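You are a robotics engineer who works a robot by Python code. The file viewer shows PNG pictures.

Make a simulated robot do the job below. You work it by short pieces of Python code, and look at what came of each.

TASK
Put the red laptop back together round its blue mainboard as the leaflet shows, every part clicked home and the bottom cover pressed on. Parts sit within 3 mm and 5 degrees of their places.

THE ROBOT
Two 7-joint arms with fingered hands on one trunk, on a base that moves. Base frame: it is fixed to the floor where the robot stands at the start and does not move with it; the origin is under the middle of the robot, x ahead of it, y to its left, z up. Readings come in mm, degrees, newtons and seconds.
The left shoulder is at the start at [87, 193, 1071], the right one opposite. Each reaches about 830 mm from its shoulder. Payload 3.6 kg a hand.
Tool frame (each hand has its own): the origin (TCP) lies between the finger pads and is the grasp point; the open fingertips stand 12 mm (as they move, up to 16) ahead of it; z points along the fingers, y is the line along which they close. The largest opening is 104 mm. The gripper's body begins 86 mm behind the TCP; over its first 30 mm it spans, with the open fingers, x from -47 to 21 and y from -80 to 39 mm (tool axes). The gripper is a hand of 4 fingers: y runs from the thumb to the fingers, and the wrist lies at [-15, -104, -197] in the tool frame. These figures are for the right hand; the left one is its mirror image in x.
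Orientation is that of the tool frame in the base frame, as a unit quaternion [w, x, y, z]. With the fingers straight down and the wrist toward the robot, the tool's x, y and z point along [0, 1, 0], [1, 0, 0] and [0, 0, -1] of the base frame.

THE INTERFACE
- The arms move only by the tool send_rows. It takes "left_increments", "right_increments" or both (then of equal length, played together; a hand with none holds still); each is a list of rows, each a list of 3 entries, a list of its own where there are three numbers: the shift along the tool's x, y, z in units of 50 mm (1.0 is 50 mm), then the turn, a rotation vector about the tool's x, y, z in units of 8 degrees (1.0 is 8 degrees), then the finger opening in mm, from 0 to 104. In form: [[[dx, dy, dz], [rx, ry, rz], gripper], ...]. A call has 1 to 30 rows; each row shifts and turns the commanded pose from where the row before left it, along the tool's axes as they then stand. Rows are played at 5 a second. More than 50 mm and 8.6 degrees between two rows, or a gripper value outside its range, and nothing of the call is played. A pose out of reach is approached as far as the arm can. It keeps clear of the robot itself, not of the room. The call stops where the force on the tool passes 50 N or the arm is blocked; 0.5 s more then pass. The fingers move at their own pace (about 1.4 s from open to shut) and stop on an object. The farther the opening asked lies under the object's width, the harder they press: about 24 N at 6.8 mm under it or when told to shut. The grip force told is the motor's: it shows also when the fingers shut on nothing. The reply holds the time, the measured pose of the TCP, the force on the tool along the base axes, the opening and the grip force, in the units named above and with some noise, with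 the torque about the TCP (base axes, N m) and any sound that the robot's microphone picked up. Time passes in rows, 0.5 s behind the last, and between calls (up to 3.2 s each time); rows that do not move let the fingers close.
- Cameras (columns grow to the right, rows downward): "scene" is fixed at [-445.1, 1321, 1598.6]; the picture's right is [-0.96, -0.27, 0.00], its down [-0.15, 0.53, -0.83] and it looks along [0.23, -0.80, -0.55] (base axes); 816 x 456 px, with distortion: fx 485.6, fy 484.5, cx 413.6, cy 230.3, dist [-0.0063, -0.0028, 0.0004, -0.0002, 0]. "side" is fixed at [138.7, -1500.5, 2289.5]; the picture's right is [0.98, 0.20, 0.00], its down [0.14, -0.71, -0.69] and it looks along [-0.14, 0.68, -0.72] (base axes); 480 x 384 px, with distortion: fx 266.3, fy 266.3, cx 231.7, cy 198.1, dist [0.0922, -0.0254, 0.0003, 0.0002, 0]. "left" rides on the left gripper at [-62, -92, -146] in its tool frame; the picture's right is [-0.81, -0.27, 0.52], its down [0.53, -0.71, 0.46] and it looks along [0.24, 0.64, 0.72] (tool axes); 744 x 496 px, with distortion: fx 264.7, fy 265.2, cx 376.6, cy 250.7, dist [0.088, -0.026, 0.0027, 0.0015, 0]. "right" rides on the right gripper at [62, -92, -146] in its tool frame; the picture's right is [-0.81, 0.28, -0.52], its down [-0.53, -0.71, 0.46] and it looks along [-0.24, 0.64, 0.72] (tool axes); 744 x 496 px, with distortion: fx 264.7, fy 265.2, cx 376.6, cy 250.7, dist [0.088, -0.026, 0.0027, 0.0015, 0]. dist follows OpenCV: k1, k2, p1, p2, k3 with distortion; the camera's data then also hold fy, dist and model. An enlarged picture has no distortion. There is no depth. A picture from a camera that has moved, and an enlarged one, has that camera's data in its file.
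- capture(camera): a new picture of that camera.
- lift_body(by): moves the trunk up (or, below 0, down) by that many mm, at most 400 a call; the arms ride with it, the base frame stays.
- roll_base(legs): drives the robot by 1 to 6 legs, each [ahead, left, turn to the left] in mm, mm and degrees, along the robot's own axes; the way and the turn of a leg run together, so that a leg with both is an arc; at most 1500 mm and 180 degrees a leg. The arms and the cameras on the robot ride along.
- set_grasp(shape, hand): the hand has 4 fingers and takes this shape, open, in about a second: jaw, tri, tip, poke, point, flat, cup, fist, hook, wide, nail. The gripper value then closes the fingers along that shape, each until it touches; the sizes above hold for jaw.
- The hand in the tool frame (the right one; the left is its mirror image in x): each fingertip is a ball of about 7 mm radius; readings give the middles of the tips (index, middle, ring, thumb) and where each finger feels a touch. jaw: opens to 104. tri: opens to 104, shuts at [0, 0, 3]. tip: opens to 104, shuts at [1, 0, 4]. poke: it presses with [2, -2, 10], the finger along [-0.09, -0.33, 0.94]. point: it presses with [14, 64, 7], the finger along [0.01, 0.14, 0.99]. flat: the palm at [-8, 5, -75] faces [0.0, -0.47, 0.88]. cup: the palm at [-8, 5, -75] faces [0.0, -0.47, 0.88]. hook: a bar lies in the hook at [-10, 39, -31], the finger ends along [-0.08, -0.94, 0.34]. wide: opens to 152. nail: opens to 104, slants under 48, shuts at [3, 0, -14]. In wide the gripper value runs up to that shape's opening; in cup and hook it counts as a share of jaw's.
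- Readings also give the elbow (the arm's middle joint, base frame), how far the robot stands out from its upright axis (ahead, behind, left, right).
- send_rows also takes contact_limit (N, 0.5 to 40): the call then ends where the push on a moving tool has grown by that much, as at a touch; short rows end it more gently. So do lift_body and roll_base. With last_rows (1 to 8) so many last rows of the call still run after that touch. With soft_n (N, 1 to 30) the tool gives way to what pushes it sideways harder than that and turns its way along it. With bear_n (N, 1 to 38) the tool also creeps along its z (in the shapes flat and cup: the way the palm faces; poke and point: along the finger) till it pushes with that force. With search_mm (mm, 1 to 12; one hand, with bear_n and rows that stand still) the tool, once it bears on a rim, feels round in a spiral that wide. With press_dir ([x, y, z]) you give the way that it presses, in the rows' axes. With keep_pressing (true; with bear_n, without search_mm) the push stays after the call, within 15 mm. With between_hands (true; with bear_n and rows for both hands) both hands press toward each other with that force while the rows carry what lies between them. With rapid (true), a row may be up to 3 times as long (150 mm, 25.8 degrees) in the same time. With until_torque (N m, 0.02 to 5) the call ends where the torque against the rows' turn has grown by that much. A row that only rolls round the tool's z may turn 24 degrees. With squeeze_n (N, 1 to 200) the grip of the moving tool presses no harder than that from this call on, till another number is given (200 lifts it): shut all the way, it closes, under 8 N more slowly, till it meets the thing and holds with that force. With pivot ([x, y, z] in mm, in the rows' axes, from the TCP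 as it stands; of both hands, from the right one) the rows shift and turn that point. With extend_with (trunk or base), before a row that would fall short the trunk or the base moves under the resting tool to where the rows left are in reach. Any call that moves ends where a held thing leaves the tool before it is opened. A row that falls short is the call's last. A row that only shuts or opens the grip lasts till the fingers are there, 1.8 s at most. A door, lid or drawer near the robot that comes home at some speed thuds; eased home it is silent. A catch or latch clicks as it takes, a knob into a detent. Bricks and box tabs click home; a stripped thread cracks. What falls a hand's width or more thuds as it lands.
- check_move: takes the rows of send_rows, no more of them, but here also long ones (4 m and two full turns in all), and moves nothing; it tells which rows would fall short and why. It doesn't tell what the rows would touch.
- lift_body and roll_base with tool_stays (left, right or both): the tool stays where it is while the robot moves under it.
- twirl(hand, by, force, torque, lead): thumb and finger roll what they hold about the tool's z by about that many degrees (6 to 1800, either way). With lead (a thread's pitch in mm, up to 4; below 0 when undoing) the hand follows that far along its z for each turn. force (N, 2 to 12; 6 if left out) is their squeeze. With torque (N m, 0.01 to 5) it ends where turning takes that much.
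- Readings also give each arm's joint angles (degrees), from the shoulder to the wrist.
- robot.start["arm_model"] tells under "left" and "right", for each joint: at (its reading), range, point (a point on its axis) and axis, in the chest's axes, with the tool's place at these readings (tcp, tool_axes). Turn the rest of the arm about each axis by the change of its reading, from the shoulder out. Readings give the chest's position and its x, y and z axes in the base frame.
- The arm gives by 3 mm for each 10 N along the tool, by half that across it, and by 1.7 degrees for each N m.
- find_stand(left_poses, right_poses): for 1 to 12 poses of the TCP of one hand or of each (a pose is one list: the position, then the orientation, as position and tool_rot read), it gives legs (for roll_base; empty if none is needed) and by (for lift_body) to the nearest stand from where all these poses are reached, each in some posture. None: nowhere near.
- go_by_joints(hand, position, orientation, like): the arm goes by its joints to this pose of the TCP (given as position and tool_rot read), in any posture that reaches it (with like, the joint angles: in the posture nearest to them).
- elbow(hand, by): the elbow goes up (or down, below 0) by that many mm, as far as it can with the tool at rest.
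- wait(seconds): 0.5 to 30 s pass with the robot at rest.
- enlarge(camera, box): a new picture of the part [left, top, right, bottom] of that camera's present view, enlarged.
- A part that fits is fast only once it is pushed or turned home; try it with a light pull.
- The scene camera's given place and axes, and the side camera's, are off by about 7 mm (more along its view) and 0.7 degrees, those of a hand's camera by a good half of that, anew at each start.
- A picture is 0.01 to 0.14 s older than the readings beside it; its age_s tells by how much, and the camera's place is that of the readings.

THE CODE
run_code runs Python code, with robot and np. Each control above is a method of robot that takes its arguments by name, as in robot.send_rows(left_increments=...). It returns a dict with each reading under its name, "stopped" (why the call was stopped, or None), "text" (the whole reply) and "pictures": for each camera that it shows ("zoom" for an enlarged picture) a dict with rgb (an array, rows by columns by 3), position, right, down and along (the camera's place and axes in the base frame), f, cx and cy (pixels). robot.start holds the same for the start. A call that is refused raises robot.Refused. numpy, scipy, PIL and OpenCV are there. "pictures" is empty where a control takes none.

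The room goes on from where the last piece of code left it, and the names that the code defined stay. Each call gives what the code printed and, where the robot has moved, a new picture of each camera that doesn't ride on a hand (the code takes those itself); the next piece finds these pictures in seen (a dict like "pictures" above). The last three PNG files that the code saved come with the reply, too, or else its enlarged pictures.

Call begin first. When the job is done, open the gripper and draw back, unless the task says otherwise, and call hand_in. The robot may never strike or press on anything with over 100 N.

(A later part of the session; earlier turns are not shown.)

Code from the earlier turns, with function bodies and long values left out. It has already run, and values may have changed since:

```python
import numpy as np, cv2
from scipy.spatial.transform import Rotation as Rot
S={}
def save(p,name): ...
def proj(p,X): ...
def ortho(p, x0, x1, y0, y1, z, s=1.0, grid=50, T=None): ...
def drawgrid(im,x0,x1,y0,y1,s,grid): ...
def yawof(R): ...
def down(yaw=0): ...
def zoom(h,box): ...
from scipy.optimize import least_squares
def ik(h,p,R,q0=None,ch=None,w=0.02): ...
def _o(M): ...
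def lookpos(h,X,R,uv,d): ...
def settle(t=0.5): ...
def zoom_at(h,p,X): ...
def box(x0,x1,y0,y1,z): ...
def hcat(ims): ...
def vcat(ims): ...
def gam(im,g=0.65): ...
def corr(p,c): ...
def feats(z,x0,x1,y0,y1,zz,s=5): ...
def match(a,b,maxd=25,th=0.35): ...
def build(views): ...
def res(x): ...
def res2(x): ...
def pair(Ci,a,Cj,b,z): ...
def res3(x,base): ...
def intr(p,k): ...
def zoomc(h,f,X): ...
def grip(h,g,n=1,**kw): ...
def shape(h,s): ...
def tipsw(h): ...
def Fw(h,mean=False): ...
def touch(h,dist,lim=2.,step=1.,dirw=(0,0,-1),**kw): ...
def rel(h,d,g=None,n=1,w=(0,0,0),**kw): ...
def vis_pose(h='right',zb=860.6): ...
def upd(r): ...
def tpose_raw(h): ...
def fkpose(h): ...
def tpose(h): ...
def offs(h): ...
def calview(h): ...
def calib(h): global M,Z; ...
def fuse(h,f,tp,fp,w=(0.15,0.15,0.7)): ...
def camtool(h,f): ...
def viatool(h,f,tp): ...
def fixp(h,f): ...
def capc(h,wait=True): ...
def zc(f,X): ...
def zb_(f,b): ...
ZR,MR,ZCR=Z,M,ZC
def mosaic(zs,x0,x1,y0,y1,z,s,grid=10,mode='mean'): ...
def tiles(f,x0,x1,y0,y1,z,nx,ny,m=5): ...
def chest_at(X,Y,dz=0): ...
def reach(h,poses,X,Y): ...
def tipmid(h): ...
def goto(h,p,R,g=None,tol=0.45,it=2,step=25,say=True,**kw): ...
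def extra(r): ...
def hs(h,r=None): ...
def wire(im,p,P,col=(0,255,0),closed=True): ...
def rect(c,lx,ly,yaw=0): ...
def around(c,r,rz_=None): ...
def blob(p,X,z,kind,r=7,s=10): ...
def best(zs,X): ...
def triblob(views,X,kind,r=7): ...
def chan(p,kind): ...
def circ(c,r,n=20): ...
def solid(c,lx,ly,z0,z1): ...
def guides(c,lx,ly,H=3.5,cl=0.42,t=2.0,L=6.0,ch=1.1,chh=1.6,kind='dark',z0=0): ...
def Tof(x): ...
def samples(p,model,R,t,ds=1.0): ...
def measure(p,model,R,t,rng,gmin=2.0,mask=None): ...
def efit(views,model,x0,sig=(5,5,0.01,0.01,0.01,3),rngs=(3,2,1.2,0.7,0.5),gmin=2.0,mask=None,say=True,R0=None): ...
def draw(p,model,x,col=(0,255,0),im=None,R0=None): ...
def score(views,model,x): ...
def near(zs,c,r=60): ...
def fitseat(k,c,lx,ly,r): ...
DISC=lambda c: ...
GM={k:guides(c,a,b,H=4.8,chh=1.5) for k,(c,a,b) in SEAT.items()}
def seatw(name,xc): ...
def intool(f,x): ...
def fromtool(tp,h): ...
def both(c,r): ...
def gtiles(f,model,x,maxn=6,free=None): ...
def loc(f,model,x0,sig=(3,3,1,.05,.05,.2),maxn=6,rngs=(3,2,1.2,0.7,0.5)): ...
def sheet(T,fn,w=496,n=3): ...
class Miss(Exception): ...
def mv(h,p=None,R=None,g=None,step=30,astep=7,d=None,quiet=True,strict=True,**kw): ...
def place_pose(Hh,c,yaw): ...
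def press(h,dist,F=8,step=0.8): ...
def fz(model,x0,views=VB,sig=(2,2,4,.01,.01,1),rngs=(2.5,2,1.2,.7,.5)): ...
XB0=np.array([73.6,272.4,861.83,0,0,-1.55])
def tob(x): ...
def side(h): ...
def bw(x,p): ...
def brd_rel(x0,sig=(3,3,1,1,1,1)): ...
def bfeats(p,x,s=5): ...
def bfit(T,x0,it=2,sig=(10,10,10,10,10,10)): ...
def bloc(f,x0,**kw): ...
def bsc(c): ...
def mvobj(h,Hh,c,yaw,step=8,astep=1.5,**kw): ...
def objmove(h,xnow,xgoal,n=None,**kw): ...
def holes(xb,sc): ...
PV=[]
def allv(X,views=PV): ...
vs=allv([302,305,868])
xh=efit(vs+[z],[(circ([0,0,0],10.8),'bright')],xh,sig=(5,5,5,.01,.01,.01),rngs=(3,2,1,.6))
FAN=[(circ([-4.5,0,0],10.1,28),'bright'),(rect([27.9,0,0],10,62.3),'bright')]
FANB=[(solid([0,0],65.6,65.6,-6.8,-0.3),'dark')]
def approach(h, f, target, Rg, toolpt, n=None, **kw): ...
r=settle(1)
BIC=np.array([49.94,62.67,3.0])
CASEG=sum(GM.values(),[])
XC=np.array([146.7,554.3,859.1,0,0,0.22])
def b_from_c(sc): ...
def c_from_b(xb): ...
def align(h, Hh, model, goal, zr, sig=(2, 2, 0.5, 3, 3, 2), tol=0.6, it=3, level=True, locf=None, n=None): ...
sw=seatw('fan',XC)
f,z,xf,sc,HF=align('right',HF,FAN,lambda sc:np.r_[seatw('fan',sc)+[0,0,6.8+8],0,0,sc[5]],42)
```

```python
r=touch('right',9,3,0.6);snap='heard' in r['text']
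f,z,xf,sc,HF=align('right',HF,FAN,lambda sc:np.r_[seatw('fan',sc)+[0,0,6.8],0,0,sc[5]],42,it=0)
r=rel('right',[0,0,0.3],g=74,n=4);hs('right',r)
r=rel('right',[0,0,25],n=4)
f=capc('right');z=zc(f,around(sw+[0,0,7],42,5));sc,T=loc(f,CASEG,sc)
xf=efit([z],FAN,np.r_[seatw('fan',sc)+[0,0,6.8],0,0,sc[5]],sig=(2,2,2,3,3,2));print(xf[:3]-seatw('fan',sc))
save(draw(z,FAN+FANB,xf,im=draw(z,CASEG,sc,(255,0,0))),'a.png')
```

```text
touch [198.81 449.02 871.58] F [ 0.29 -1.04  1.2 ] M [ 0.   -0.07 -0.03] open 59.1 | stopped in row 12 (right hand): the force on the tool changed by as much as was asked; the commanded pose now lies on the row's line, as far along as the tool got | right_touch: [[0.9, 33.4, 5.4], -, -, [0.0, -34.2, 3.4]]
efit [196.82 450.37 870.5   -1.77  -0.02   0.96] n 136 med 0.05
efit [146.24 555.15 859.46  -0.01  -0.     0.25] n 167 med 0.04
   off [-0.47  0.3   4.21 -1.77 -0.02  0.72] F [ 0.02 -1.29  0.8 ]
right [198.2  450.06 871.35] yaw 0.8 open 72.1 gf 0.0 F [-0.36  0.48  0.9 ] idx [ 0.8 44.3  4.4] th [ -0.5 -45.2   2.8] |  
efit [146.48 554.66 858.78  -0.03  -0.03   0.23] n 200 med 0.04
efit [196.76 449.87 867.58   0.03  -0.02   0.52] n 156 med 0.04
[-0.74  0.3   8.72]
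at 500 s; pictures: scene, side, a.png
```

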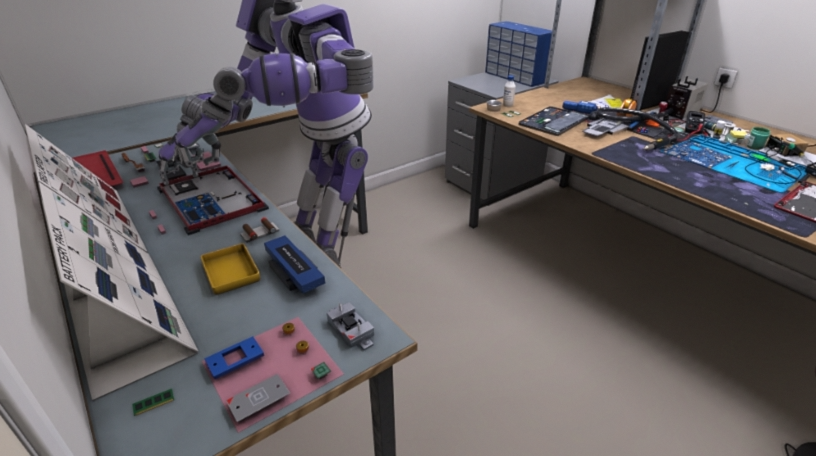

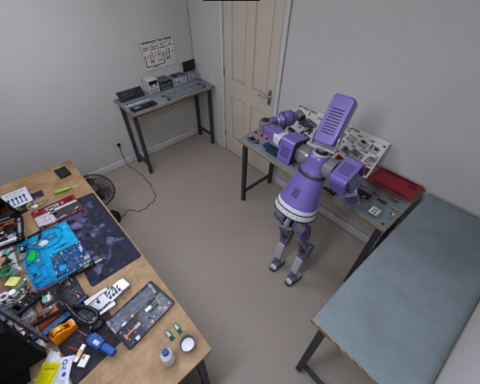

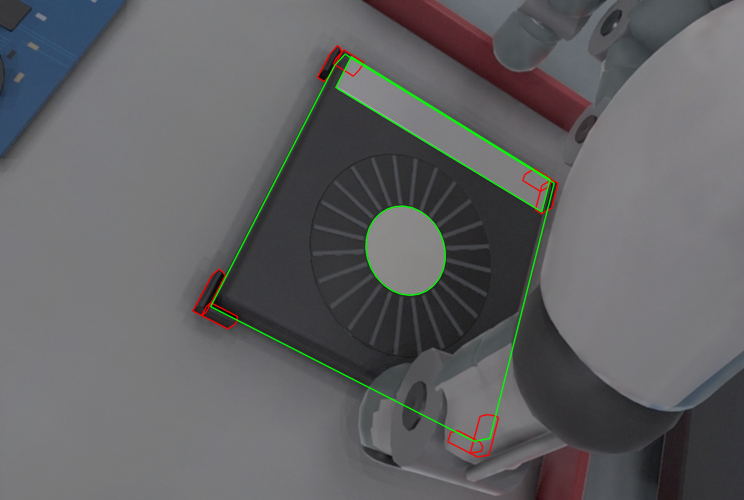

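```python
def press(h,dist,F=8,step=0.8):
    r=touch(h,dist,3,step);snap='heard' in r['text'];n=0
    while not snap and Fw(h)[2]<F and n<14:
        r=rel(h,[0,0,-1],n=2);n+=1;print('  ',tpose(h)[0],Fw(h),extra(r));snap='heard' in r['text']
    if snap:
        r=rel(h,[0,0,-1.2],n=2);print('  after',tpose(h)[0],Fw(h),extra(r))
    return snap
grip('right',16,n=3)
approach('right',f,bw(xf,[0,0,4]),down(0),[0,0,12.5])
print(press('right',8,12))
rel('right',[0,0,25],n=4)
f=capc('right');z=zc(f,around(sw+[0,0,7],42,5));sc,T=loc(f,CASEG,sc)
xf=efit([z],FAN,np.r_[seatw('fan',sc)+[0,0,7.8],0,0,sc[5]],sig=(2,2,2,3,3,2));print(xf[:3]-seatw('fan',sc))
mv('right',[250,300,960],down(0),g=40)
mv('right',[290,150,925],down(0))
f=capc('right');HPV=[(f,tiles(f,255,315,45,240,864,1,3))]
mv('right',[270,70,935],down(35))
f=capc('right');HPV.append((f,tiles(f,255,315,45,240,864,1,3)))
mv('right',[240,180,915],down(-35))
f=capc('right');HPV.append((f,tiles(f,255,315,45,240,864,1,3)))
save(vcat([hcat([gam(p) for p in (v[1][0],v[1][-1])]) for v in HPV]),'a.png')
```

```text
touch [197.45 449.78 880.37] F [-0.14 -0.48 -0.4 ] M [-0.01  0.    0.02] open 17.3 | stopped in row 9 (right hand): the force on the tool changed by as much as was asked; the commanded pose now lies on the row's line, as far along as the tool got | heard: snap
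  after [196.45 450.71 880.46] [-0.94  0.41  3.1 ] right_touch: [-, -, -, [4.4, -19.9, 11.8]]
True
efit [146.1  554.64 859.3   -0.04  -0.02   0.21] n 243 med 0.04
efit [196.47 449.62 868.38   0.1    0.24   0.47] n 139 med 0.05
[-0.62  0.09  8.98]
at 517 s; pictures: scene, side, a.png
```

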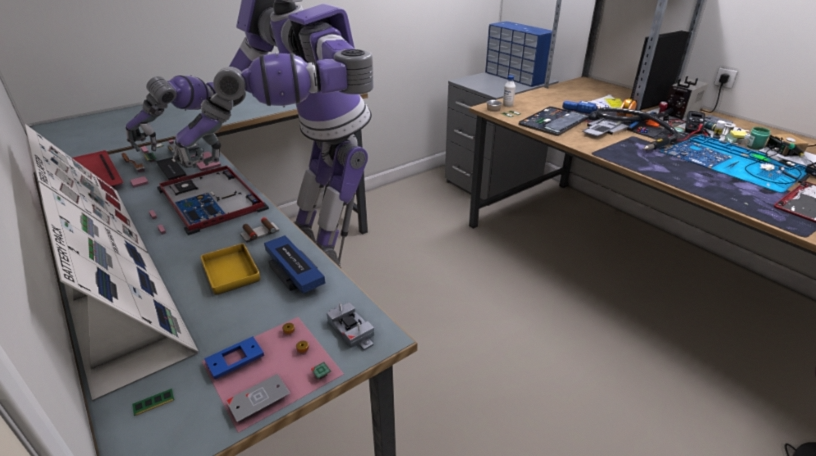

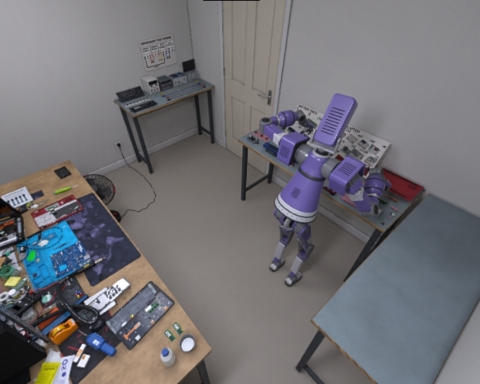

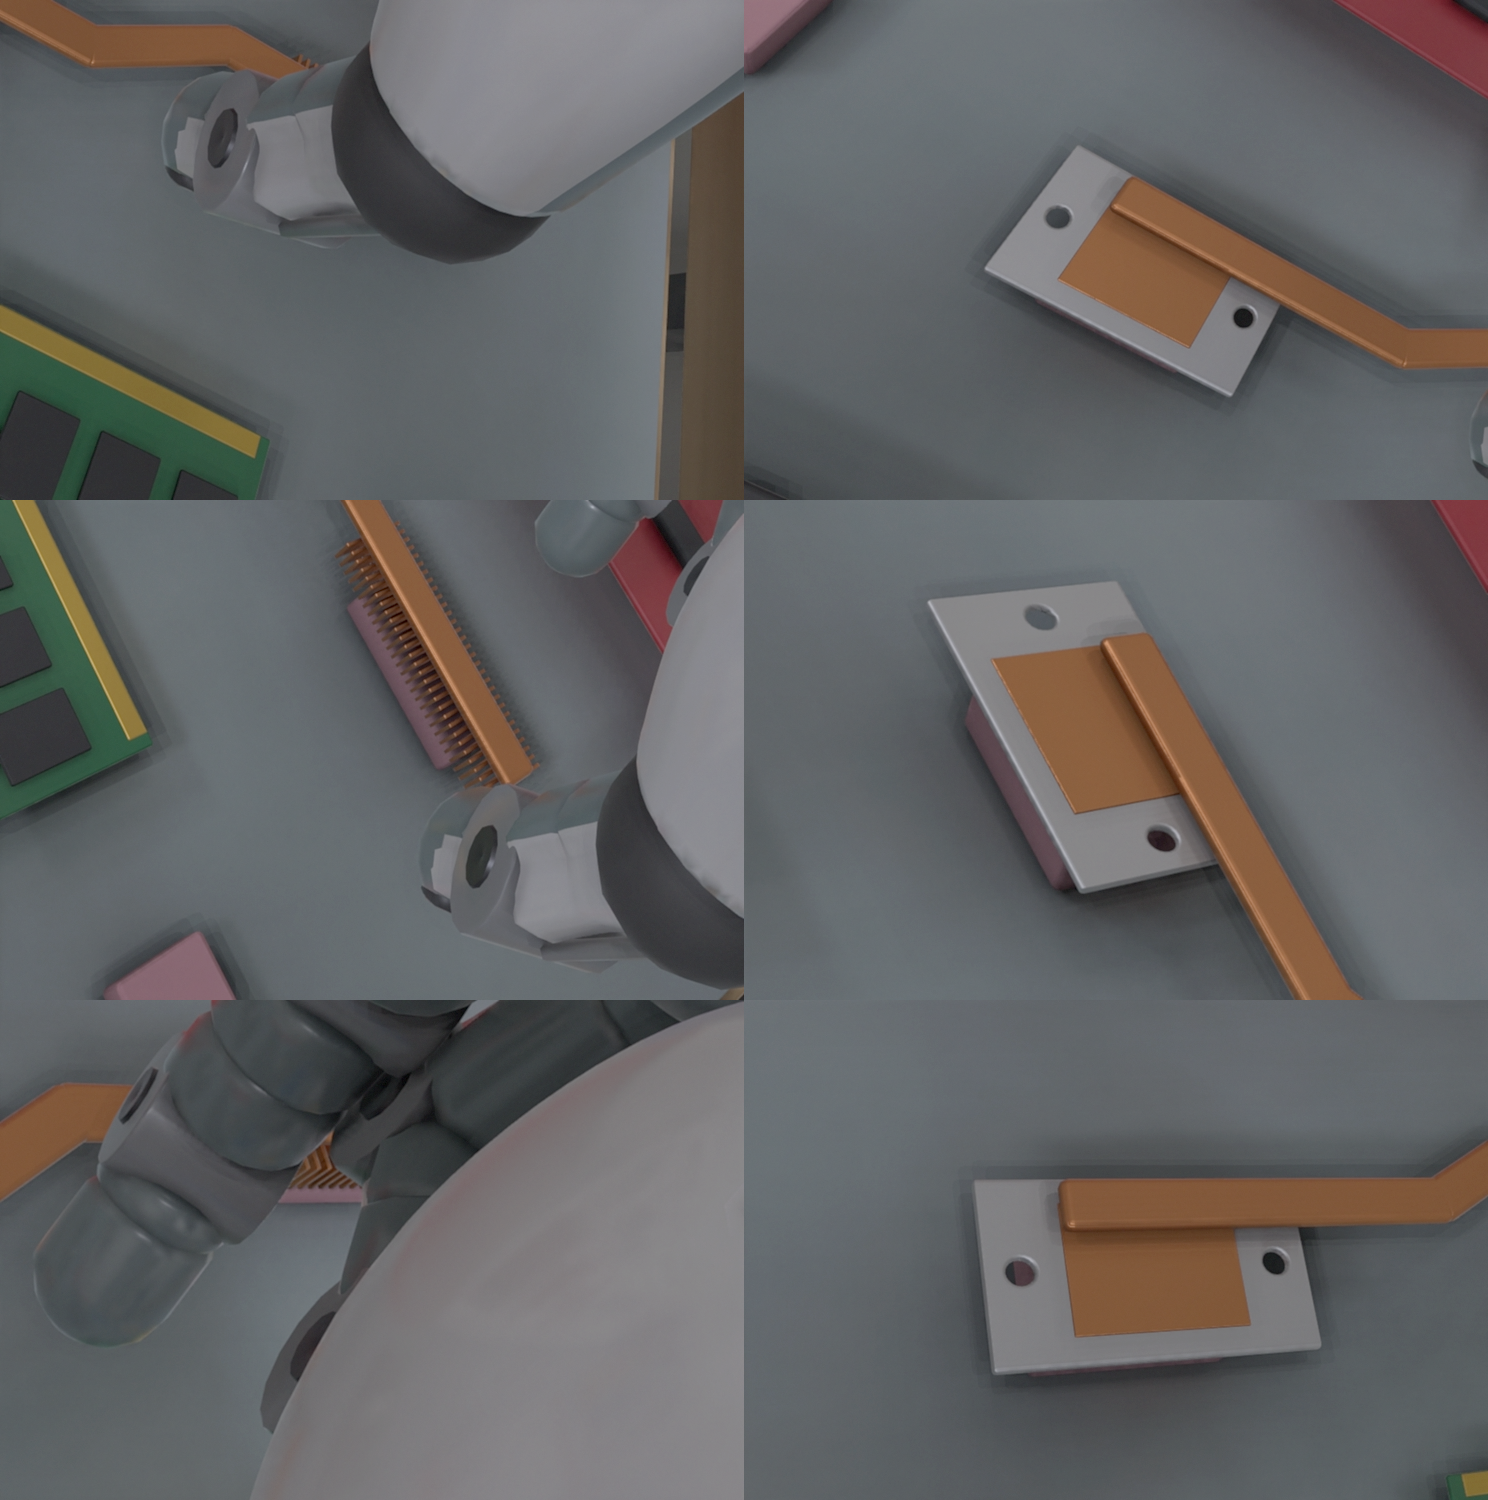

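```python
HV=HPV+PV[:2]
vs=allv([277,206,864],HV)
PL=[(rect([0,0,0],28,48),'bright'),(circ([0,19,0],2),'dark'),(circ([0,-19,0],2),'dark')]
xp=efit(vs,PL,[277,206,863.5,0,0,0],sig=(4,4,4,.01,.01,1),rngs=(3,2,1,.6))
for p in vs: efit([p],PL,xp,sig=(4,4,.01,.01,.01,1),rngs=(2,1,.6))
save(vcat([mosaic(v[1],255,315,45,240,xp[2],7,10,'first') for v in (HPV[1],PV[1],HPV[2])]),'a.png')
# pins by the processor, from the calibration views
R0_,t0_=Tof(XB0)
ims=[]
for i in (0,2,6,12,14,16,18,24):
    p=ZCR[i];im=gam(ortho(p,8,38,-72,-18,0,8,0,(R0_,t0_)));ims.append(drawgrid(im,8,38,-72,-18,8,5));print(i,R0_.T@(p['position']-t0_))
save(vcat([hcat(ims[:3]),hcat(ims[3:6]),hcat(ims[6:])]),'b.png')
```

```text
efit [276.9  205.1  866.86   0.    -0.     0.22] n 710 med 0.15
efit [277.1  205.09 866.86   0.    -0.     0.2 ] n 168 med 0.05
efit [277.63 205.41 866.86   0.    -0.     0.31] n 166 med 0.06
efit [276.96 205.26 866.86   0.    -0.     0.21] n 168 med 0.06
efit [276.65 204.81 866.86   0.    -0.     0.24] n 128 med 0.05
efit [276.62 204.67 866.86   0.    -0.     0.21] n 130 med 0.05
0 [-41.26  -4.53 258.04]
2 [-23.21 -20.48 257.8 ]
6 [ 22.83 -13.98 260.23]
12 [-34.28 -68.83 231.55]
14 [-27.7  -32.64 285.41]
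16 [-49.41  21.33 257.  ]
18 [-47.5   42.67 267.24]
24 [-40.    22.55 213.71]
at 517 s; pictures: a.png, b.png
```

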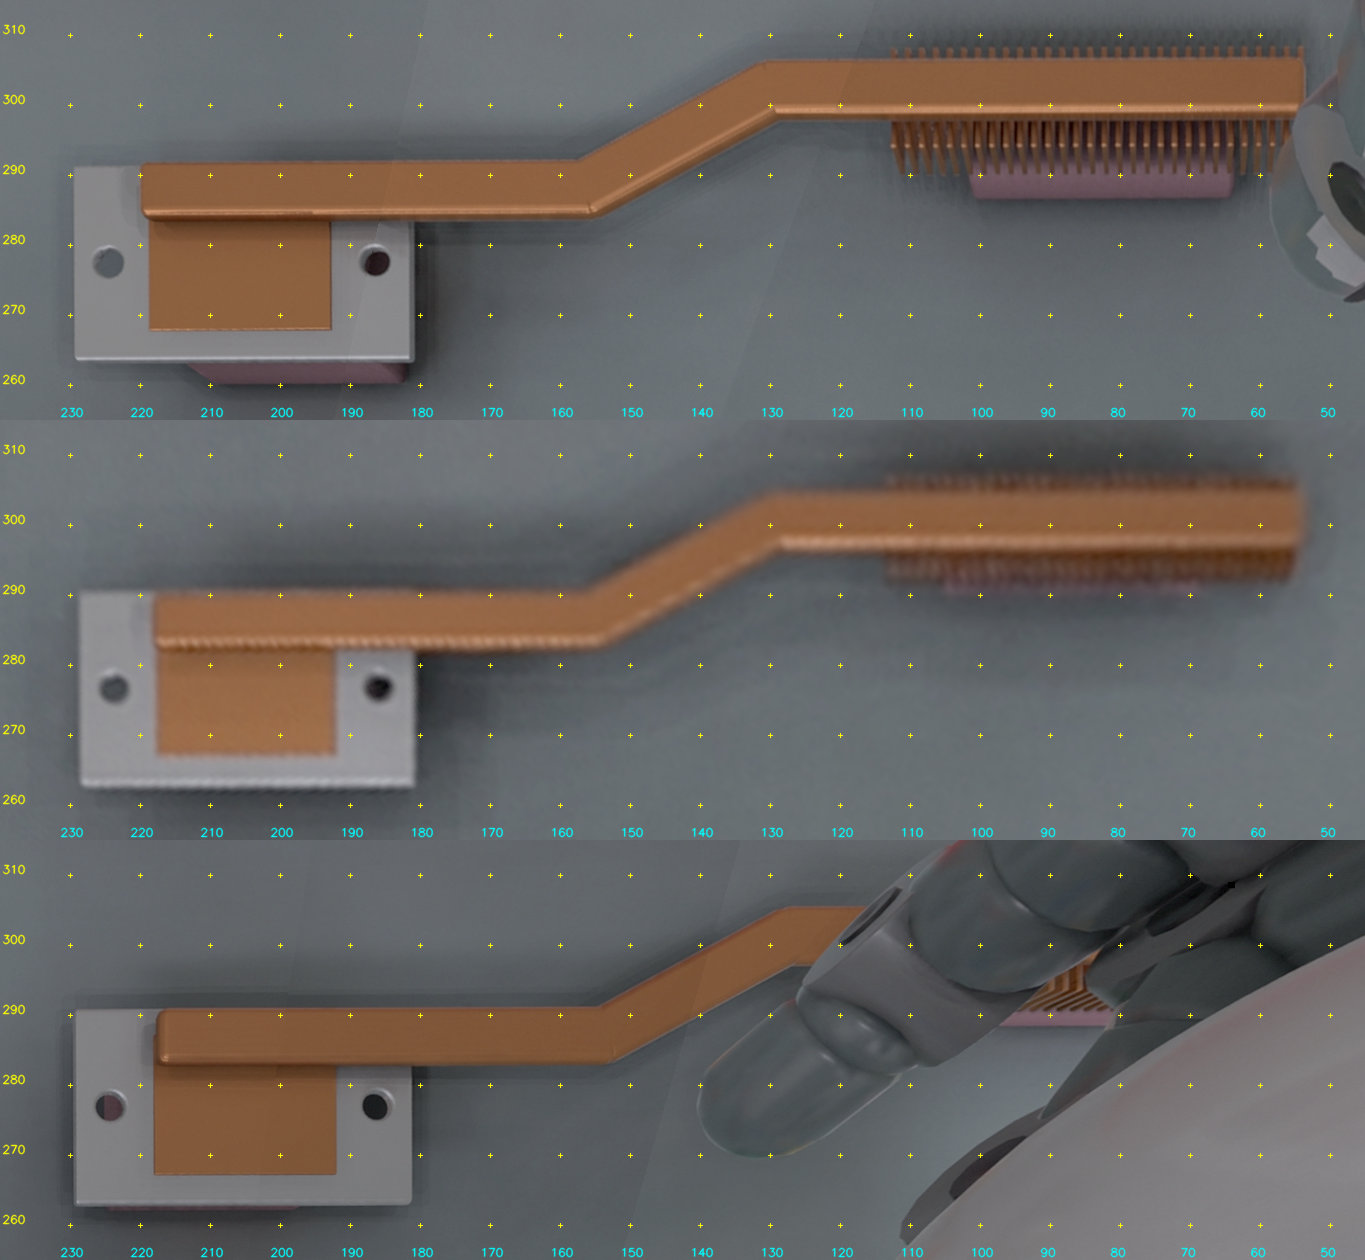

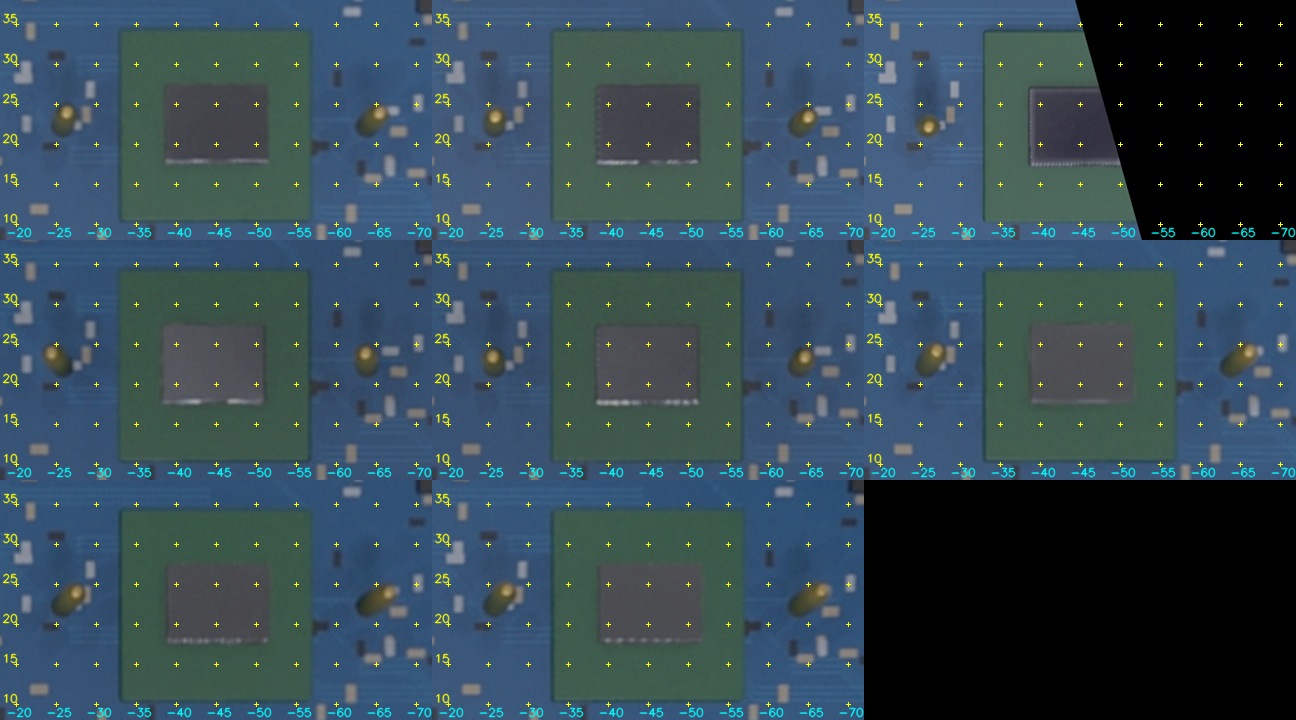

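```python
def prism(P,z0,z1): return np.array([[p[0],p[1],z] for p in P for z in(z0,z1)],float)
HP=[(solid([0,0],28,48,-1.0,0),'bright'),(circ([0,19,0],2),'dark'),(circ([0,-19,0],2),'dark'),
    (solid([9.5,-37],8,24,0.3,2.2),'gold','g'),(prism([[13.5,-49],[5.5,-51],[20,-76],[28,-74]],0.3,2.2),'gold','g'),(solid([24,-84],8,18,0.3,2.2),'gold','g')]
HPm=lambda X:~((X[:,1]>-26)&(X[:,1]<-23)&(X[:,2]>0.1))&~(X[:,1]<-92)
for v in (HPV[1],PV[1],HPV[2],HPV[0]):
    x=efit(v[1] if v is not PV[1] else near(v[1],[285,160,866],60),HP,xp,sig=(2,2,.01,.01,.01,1),rngs=(2,1,.6),mask=HPm)
grip('right',26,n=3);grip('right',26,n=3);hs('right')
gp=np.array([17.6,-64,1.25]);Rg=down(30+xp[5])
mv('right',bw(xp,gp)+[0,0,28],Rg)
f=capc('right');z=zc(f,around(bw(xp,[10,-35,0]),(22,62),3))
xp=efit([z],HP,xp,sig=(3,3,1,.01,.01,1),mask=HPm);a=draw(z,HP,xp)
tm=tipmid('right');print(tm)
r=approach('right',f,bw(xp,gp),down(30+xp[5]),[0.5,-1,3.4],n=8,contact_limit=3);hs('right',r)
f=capc('right');z=zc(f,around(bw(xp,[10,-35,0]),(22,62),3))
xp=efit([z],HP,xp,sig=(3,3,1,.01,.01,1),mask=HPm);R_,t_=Tof(xp);print((np.array(S['right_fingertips'])@f['tp'][1].T+f['tp'][0]-t_)@R_)
save(hcat([a,draw(z,HP,xp)]),'a.png')
```

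```text
efit [278.06 205.4  866.86   0.    -0.    -0.19] n 355 med 0.09
efit [276.72 204.74 866.86  -0.     0.    -0.36] n 1261 med 0.15
efit [277.2  205.16 866.86   0.    -0.    -0.63] n 442 med 0.11
efit [277.24 205.04 866.86   0.     0.    -0.55] n 588 med 0.13
right [239.94 180.25 915.05] yaw -35.1 open 27.1 gf 0.0 F [0.03 0.37 0.28] idx [ 0.1 19.7  4.3] th [  0.4 -21.3   3.1] | 
efit [278.17 206.06 866.46   0.    -0.    -0.22] n 265 med 0.14
[ 0.25 -0.8   3.7 ]
right [296.01 141.53 870.62] yaw 29.8 open 27.1 gf 0.1 F [-0.65 -1.12 -0.3 ] idx [ 0.1 19.7  4.3] th [  0.4 -21.3   3.1] |  
efit [277.78 205.82 866.3    0.    -0.    -0.48] n 266 med 0.14
[[ 35.52 -54.24   0.19]
 [ 20.18 -73.98  50.56]
 [ 25.46 -89.68  60.34]
 [ -0.02 -74.67   1.54]]
at 525 s; pictures: scene, side, a.png
```

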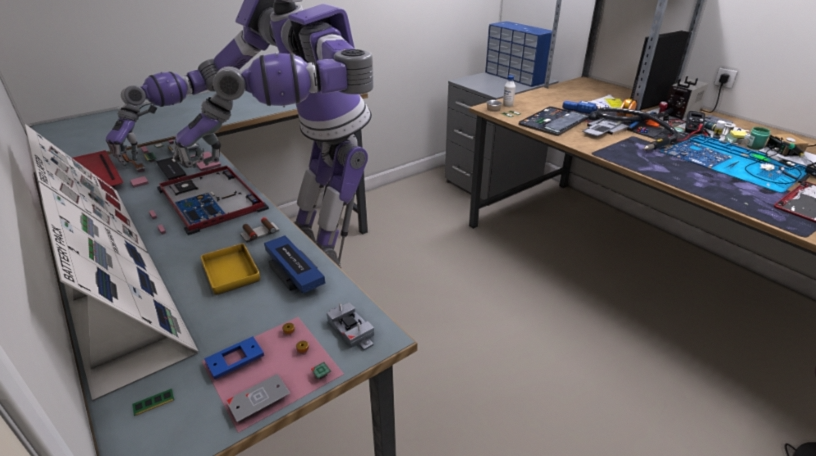

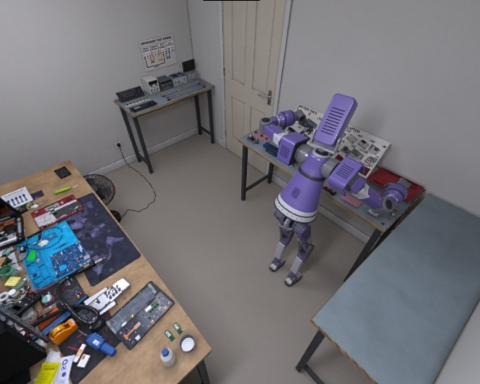

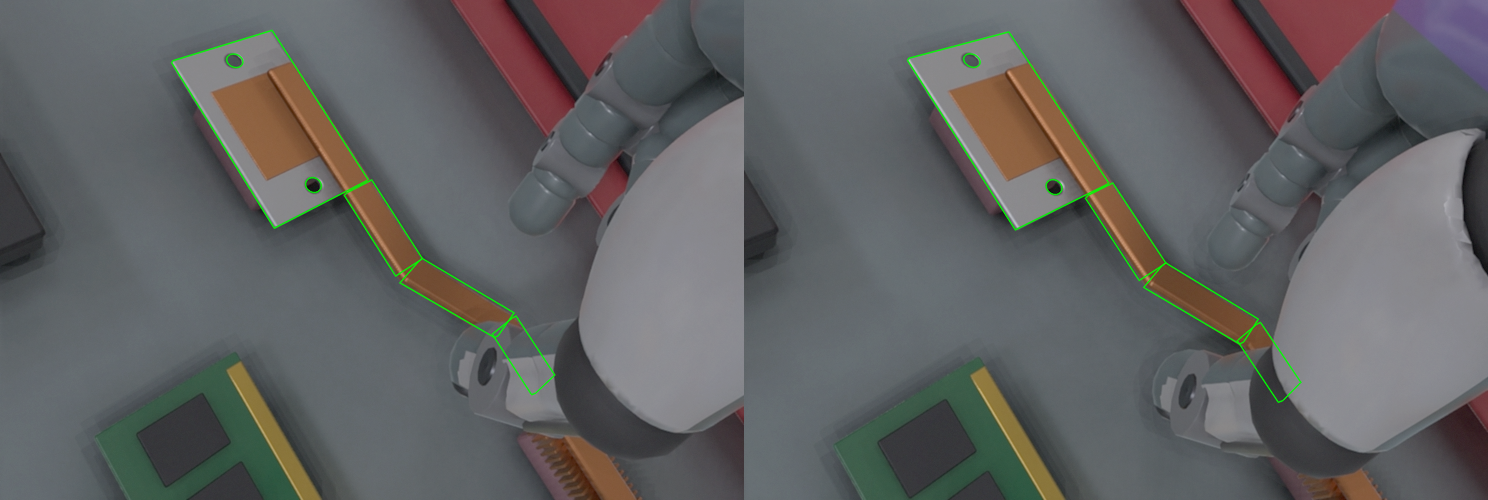

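```python
HP=[(solid([0,0],28,48,-1.0,0),'bright'),(circ([0,19,0],2),'dark'),(circ([0,-19,0],2),'dark'),(rect([-2,0,0.1],16,26),'gold')]
HPm=lambda X:~((X[:,0]>4.5)&(X[:,1]<14))
def hpfit(x0,sig=(3,3,1,5,5,2),rngs=(3,2,1.2,0.7,0.5)):
    f=capc('right');z=zc(f,around(bw(x0,[5,-10,0]),(20,38),3));x=efit([z],HP,x0,sig=sig,mask=HPm,rngs=rngs);return f,z,x
r=grip('right',0,squeeze_n=7);r=grip('right',0,n=3);hs('right',r)
f,z,xp=hpfit(xp);HH=intool(f,xp);a=draw(z,HP,xp)
r=rel('right',[0,0,6],n=4);r=settle(1);hs('right',r)
f,z,xp=hpfit(fromtool(f['tp'],HH),rngs=(5,3,2,1,.6));HH=intool(f,xp)
save(hcat([a,draw(z,HP,xp)]),'a.png')
```

```text
right [296.   141.46 870.62] yaw 29.8 open 3.4 gf 7.3 F [ 0.13 -0.14  0.24] idx [1.9 1.8 2.2] th [ 0.3 -5.1  2. ] |  left_mean force: [0.04, 0.05, -0.08] | right_mean force: [0.19, 0.02, 0.24] | right_touch: [[1.7, 1.7, -6.1], -, -, [0.8, -1.6, -6.3]]
efit [277.57 209.03 866.4   -4.8   -5.33  -1.45] n 63 med 0.13
right [295.53 141.09 876.11] yaw 29.8 open 3.9 gf 6.8 F [-0.19  0.1  -0.38] idx [1.9 1.8 2.2] th [ 1.  -3.4  0.7] |  left_mean force: [0.13, -0.06, 0.02] | right_mean force: [-0.19, -0.09, -0.38] | right_touch: [[2.4, 2.5, -6.4], -, -, [2.0, -2.0, -6.8]]
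efit [277.87 211.13 866.78  -6.24 -10.78   6.19] n 106 med 0.10
at 531 s; pictures: scene, side, a.png
```

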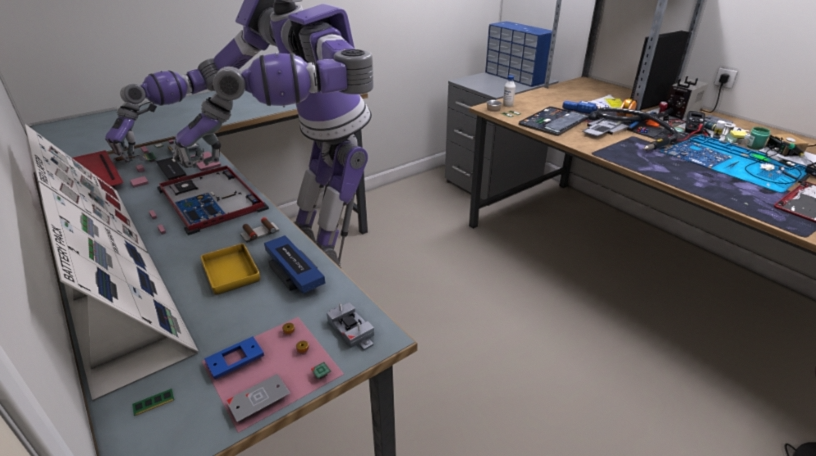

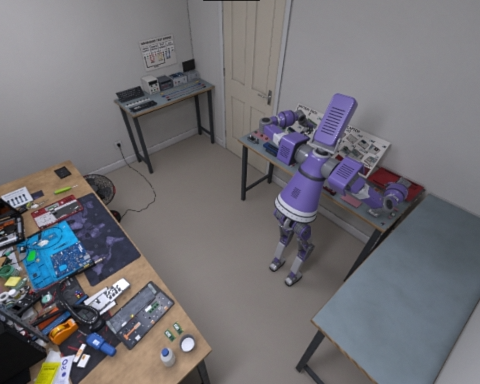

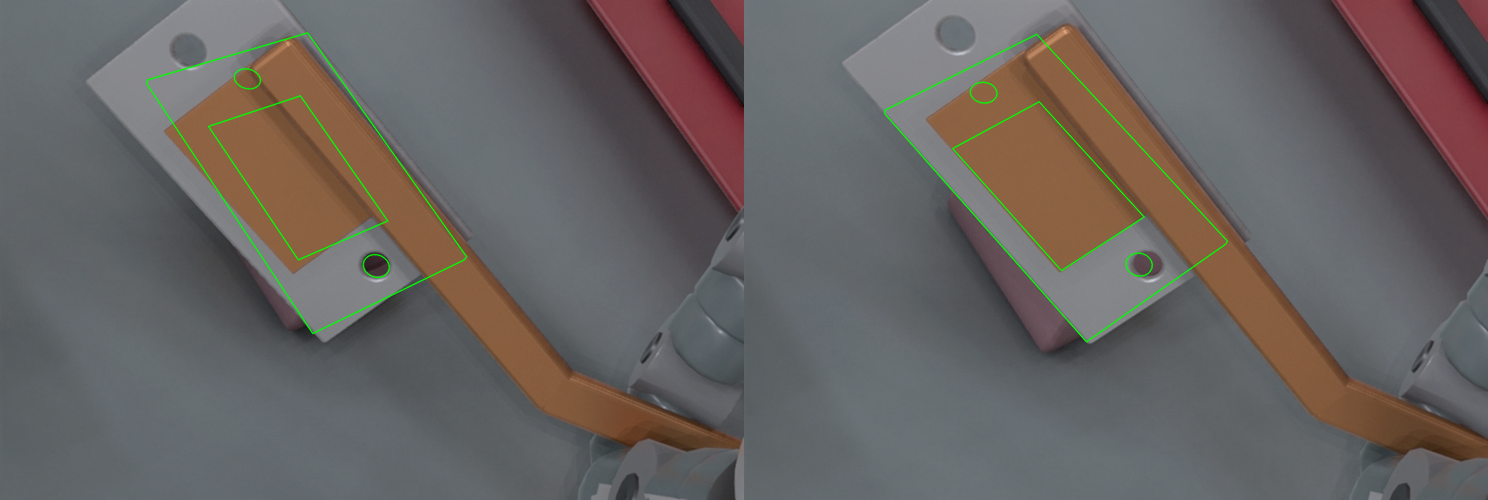

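```python
z=zc(f,around([285,190,880],(30,50),15))
obj=np.array([[-14,24,0],[-14,-24,0],[0,19,0],[0,-19,0],[-10,13,0.1],[-10,-13,0.1]],float)
save(vcat([hcat([gam(f),gam(z)]),hcat([gam(zoom('scene',[100,135,160,180])),gam(zoom('side',[365,175,405,207]))])]),'a.png')
```

```text
at 531 s; pictures: a.png
```

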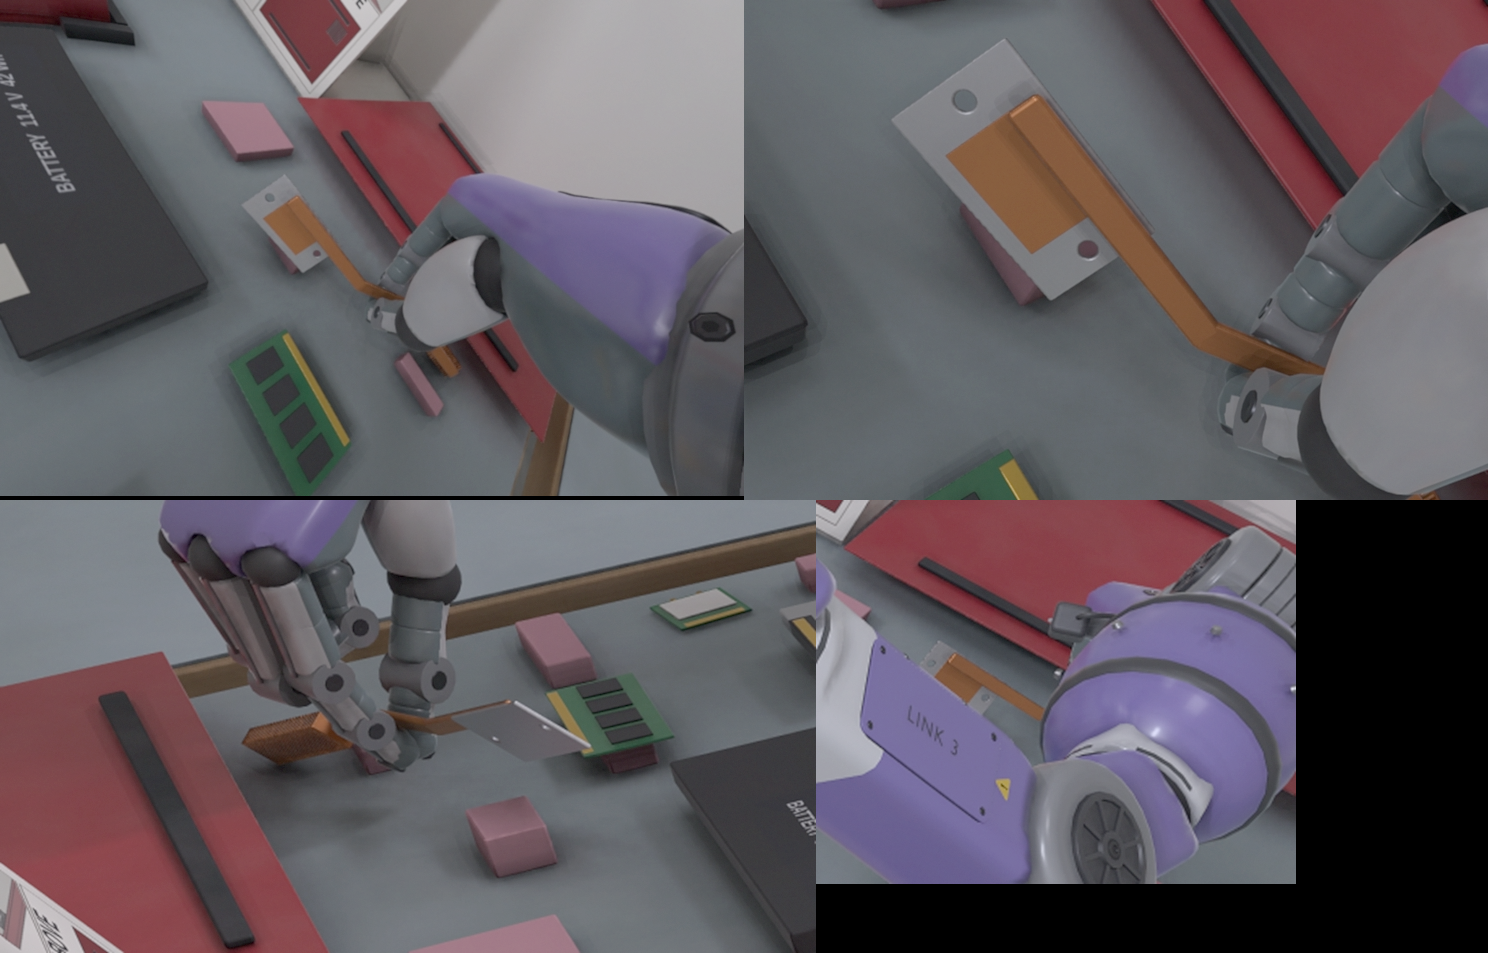

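```python
def pnp(z,obj,uv,x0):
    obj=np.array(obj,float);uv=np.array(uv,float)
    s=least_squares(lambda x:(proj(z,obj@Tof(x)[0].T+x[:3])-uv).ravel(),np.array(x0,float));print('pnp',s.x,np.abs(s.fun).max());return s.x
obj=[[-14,24,0],[-14,-24,0],[14,24,0],[0,19,0],[0,-19,0],[-10,13,0.1],[-10,-13,0.1],[14,-24,0]]
uv=[(148,120),(307,300),(260,40),(220,101),(344,249),(203,155),(289,253),(409,235)]
for x0 in ([280,205,900,30,40,0],[280,205,880,-20,-40,0]):
    x=pnp(z,obj,uv,x0);x=efit([z],HP,x,sig=(5,5,5,10,10,10),mask=HPm,rngs=(2,1,.6));print(bw(x,gp),bw(x,[24,-151,-6]),tipsw('right')[[0,3]])
```

```text
pnp [263.65 203.79 892.56  27.45 -53.77   8.6 ] 1.5386303241929227
efit [263.08 203.58 893.31  27.98 -52.55   9.13] n 186 med 0.07
[294.31 145.41 886.36] [332.62  71.81 858.47] [[296.14 143.67 873.88]
 [292.09 140.31 875.4 ]]
pnp [263.65 203.79 892.56  27.45 -53.77   8.6 ] 1.538631961254282
efit [263.08 203.58 893.31  27.98 -52.55   9.13] n 186 med 0.07
[294.31 145.41 886.36] [332.62  71.81 858.47] [[296.14 143.67 873.88]
 [292.09 140.31 875.4 ]]
at 531 s; pictures: none, as the robot has not moved
```

```python
HH=intool(f,x)
rel('right',[0,0,45],n=6)
Rpart=Tof([0,0,0,4,-25,0])[0];Rh=Rpart@HH[1].T;print(Rh[:,2],yawof(Rh))
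gt=HH[0]+HH[1]@gp
c=np.array([76,272,0.])
print(ik('right',np.array([76,272,885.])-Rh@gt,Rh))
p0,R0=tpose('right')
mv('right',[140,250,935],R0,step=15)
mv('right',np.array([76,272,920.])-Rh@gt,Rh,step=12,astep=3)
mv('right',np.array([76,272,892.])-Rh@gt,Rh,step=8)
r=touch('right',24,2,1.0);hs('right',r)
f,z,x=hpfit(fromtool(tpose('right'),HH),sig=(5,5,5,10,10,10),rngs=(5,3,2,1,.6));print(bw(x,gp),bw(x,[24,-151,-6]),bw(x,[-14,24,-1]))
save(hcat([gam(f),gam(zoom('scene',[170,130,240,182]))]),'a.png')
```

```text
[-0.5  -0.29 -0.81] 13.754153616166825
(array([  40.09,   35.37,  -42.99,  113.12,   35.98, -106.06,   28.15]), 0.01569433291947672, 8.940071833068544)
touch [ 72.32 264.47 872.72] F [-0.28  0.04  0.6 ] M [0.   0.01 0.03] open 0.3 | stopped in row 15 (right hand): the force on the tool changed by as much as was asked; the commanded pose now lies on the row's line, as far along as the tool got | right_touch: [[-0.6, 7.4, -16.4], -, -, -]
right [ 72.32 264.47 872.72] yaw 13.8 open 0.3 gf 3.9 F [-0.28  0.04  0.6 ] idx [2.4 2.5 2.9] th [-0.7 -6.   2.2] | stopped in row 15 (right hand): the force on the tool changed by as much as was asked; the commanded pose now lies on th right_touch: [[-0.6, 7.4, -16.4], -, -, -]
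efit [ 61.91 337.45 875.56   5.18 -25.24   2.53] n 12 med 0.13
[ 81.27 274.06 879.24] [ 95.54 188.34 868.68] [ 48.19 361.11 870.54]
at 543 s; pictures: scene, side, a.png
```

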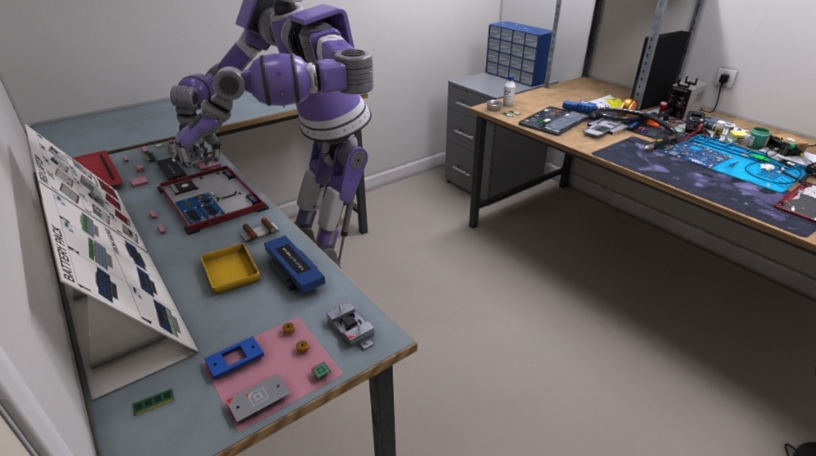

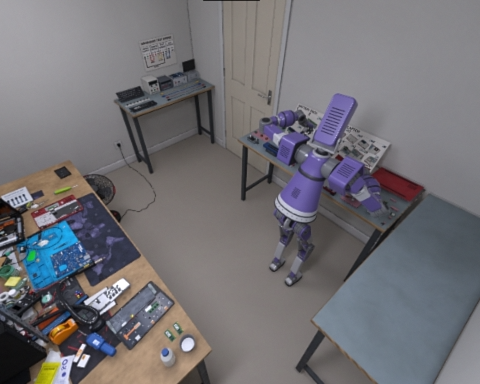

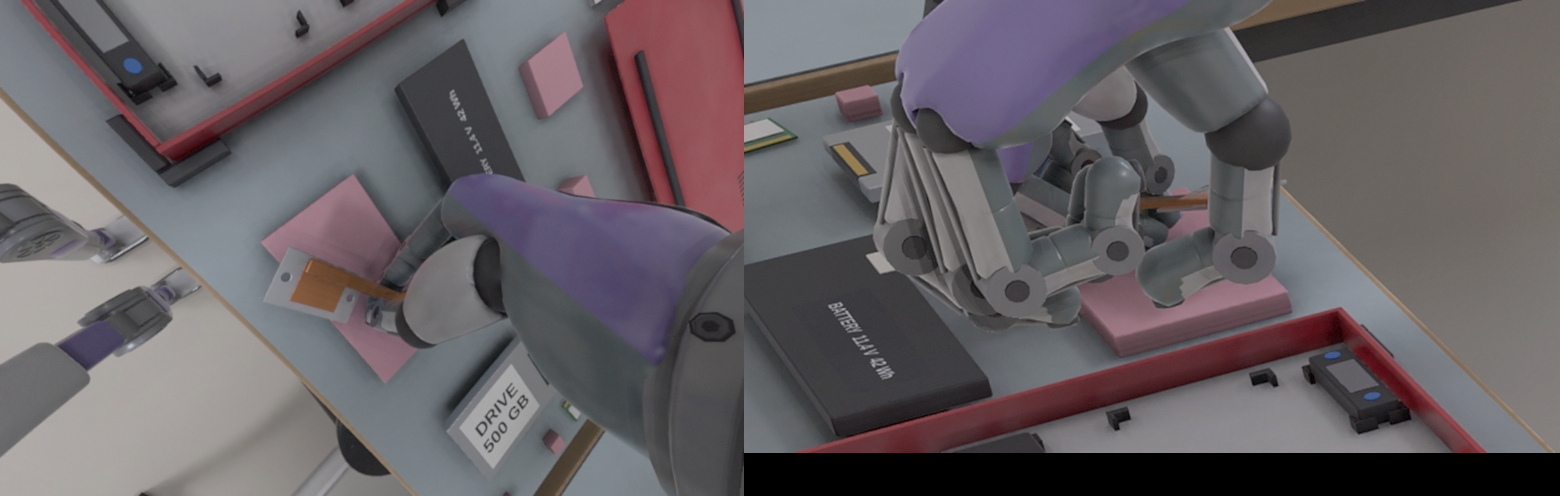

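```python
z=zb_(f,[250,230,410,340])
mv('left',[190,800,1080],down(-10))
save(vcat([hcat([gam(z),gam(zoom('scene',[170,130,240,182]))]),gam(zoom('side',[325,175,385,223]))]),'a.png')
```

```text
at 544 s; pictures: scene, side, a.png
```

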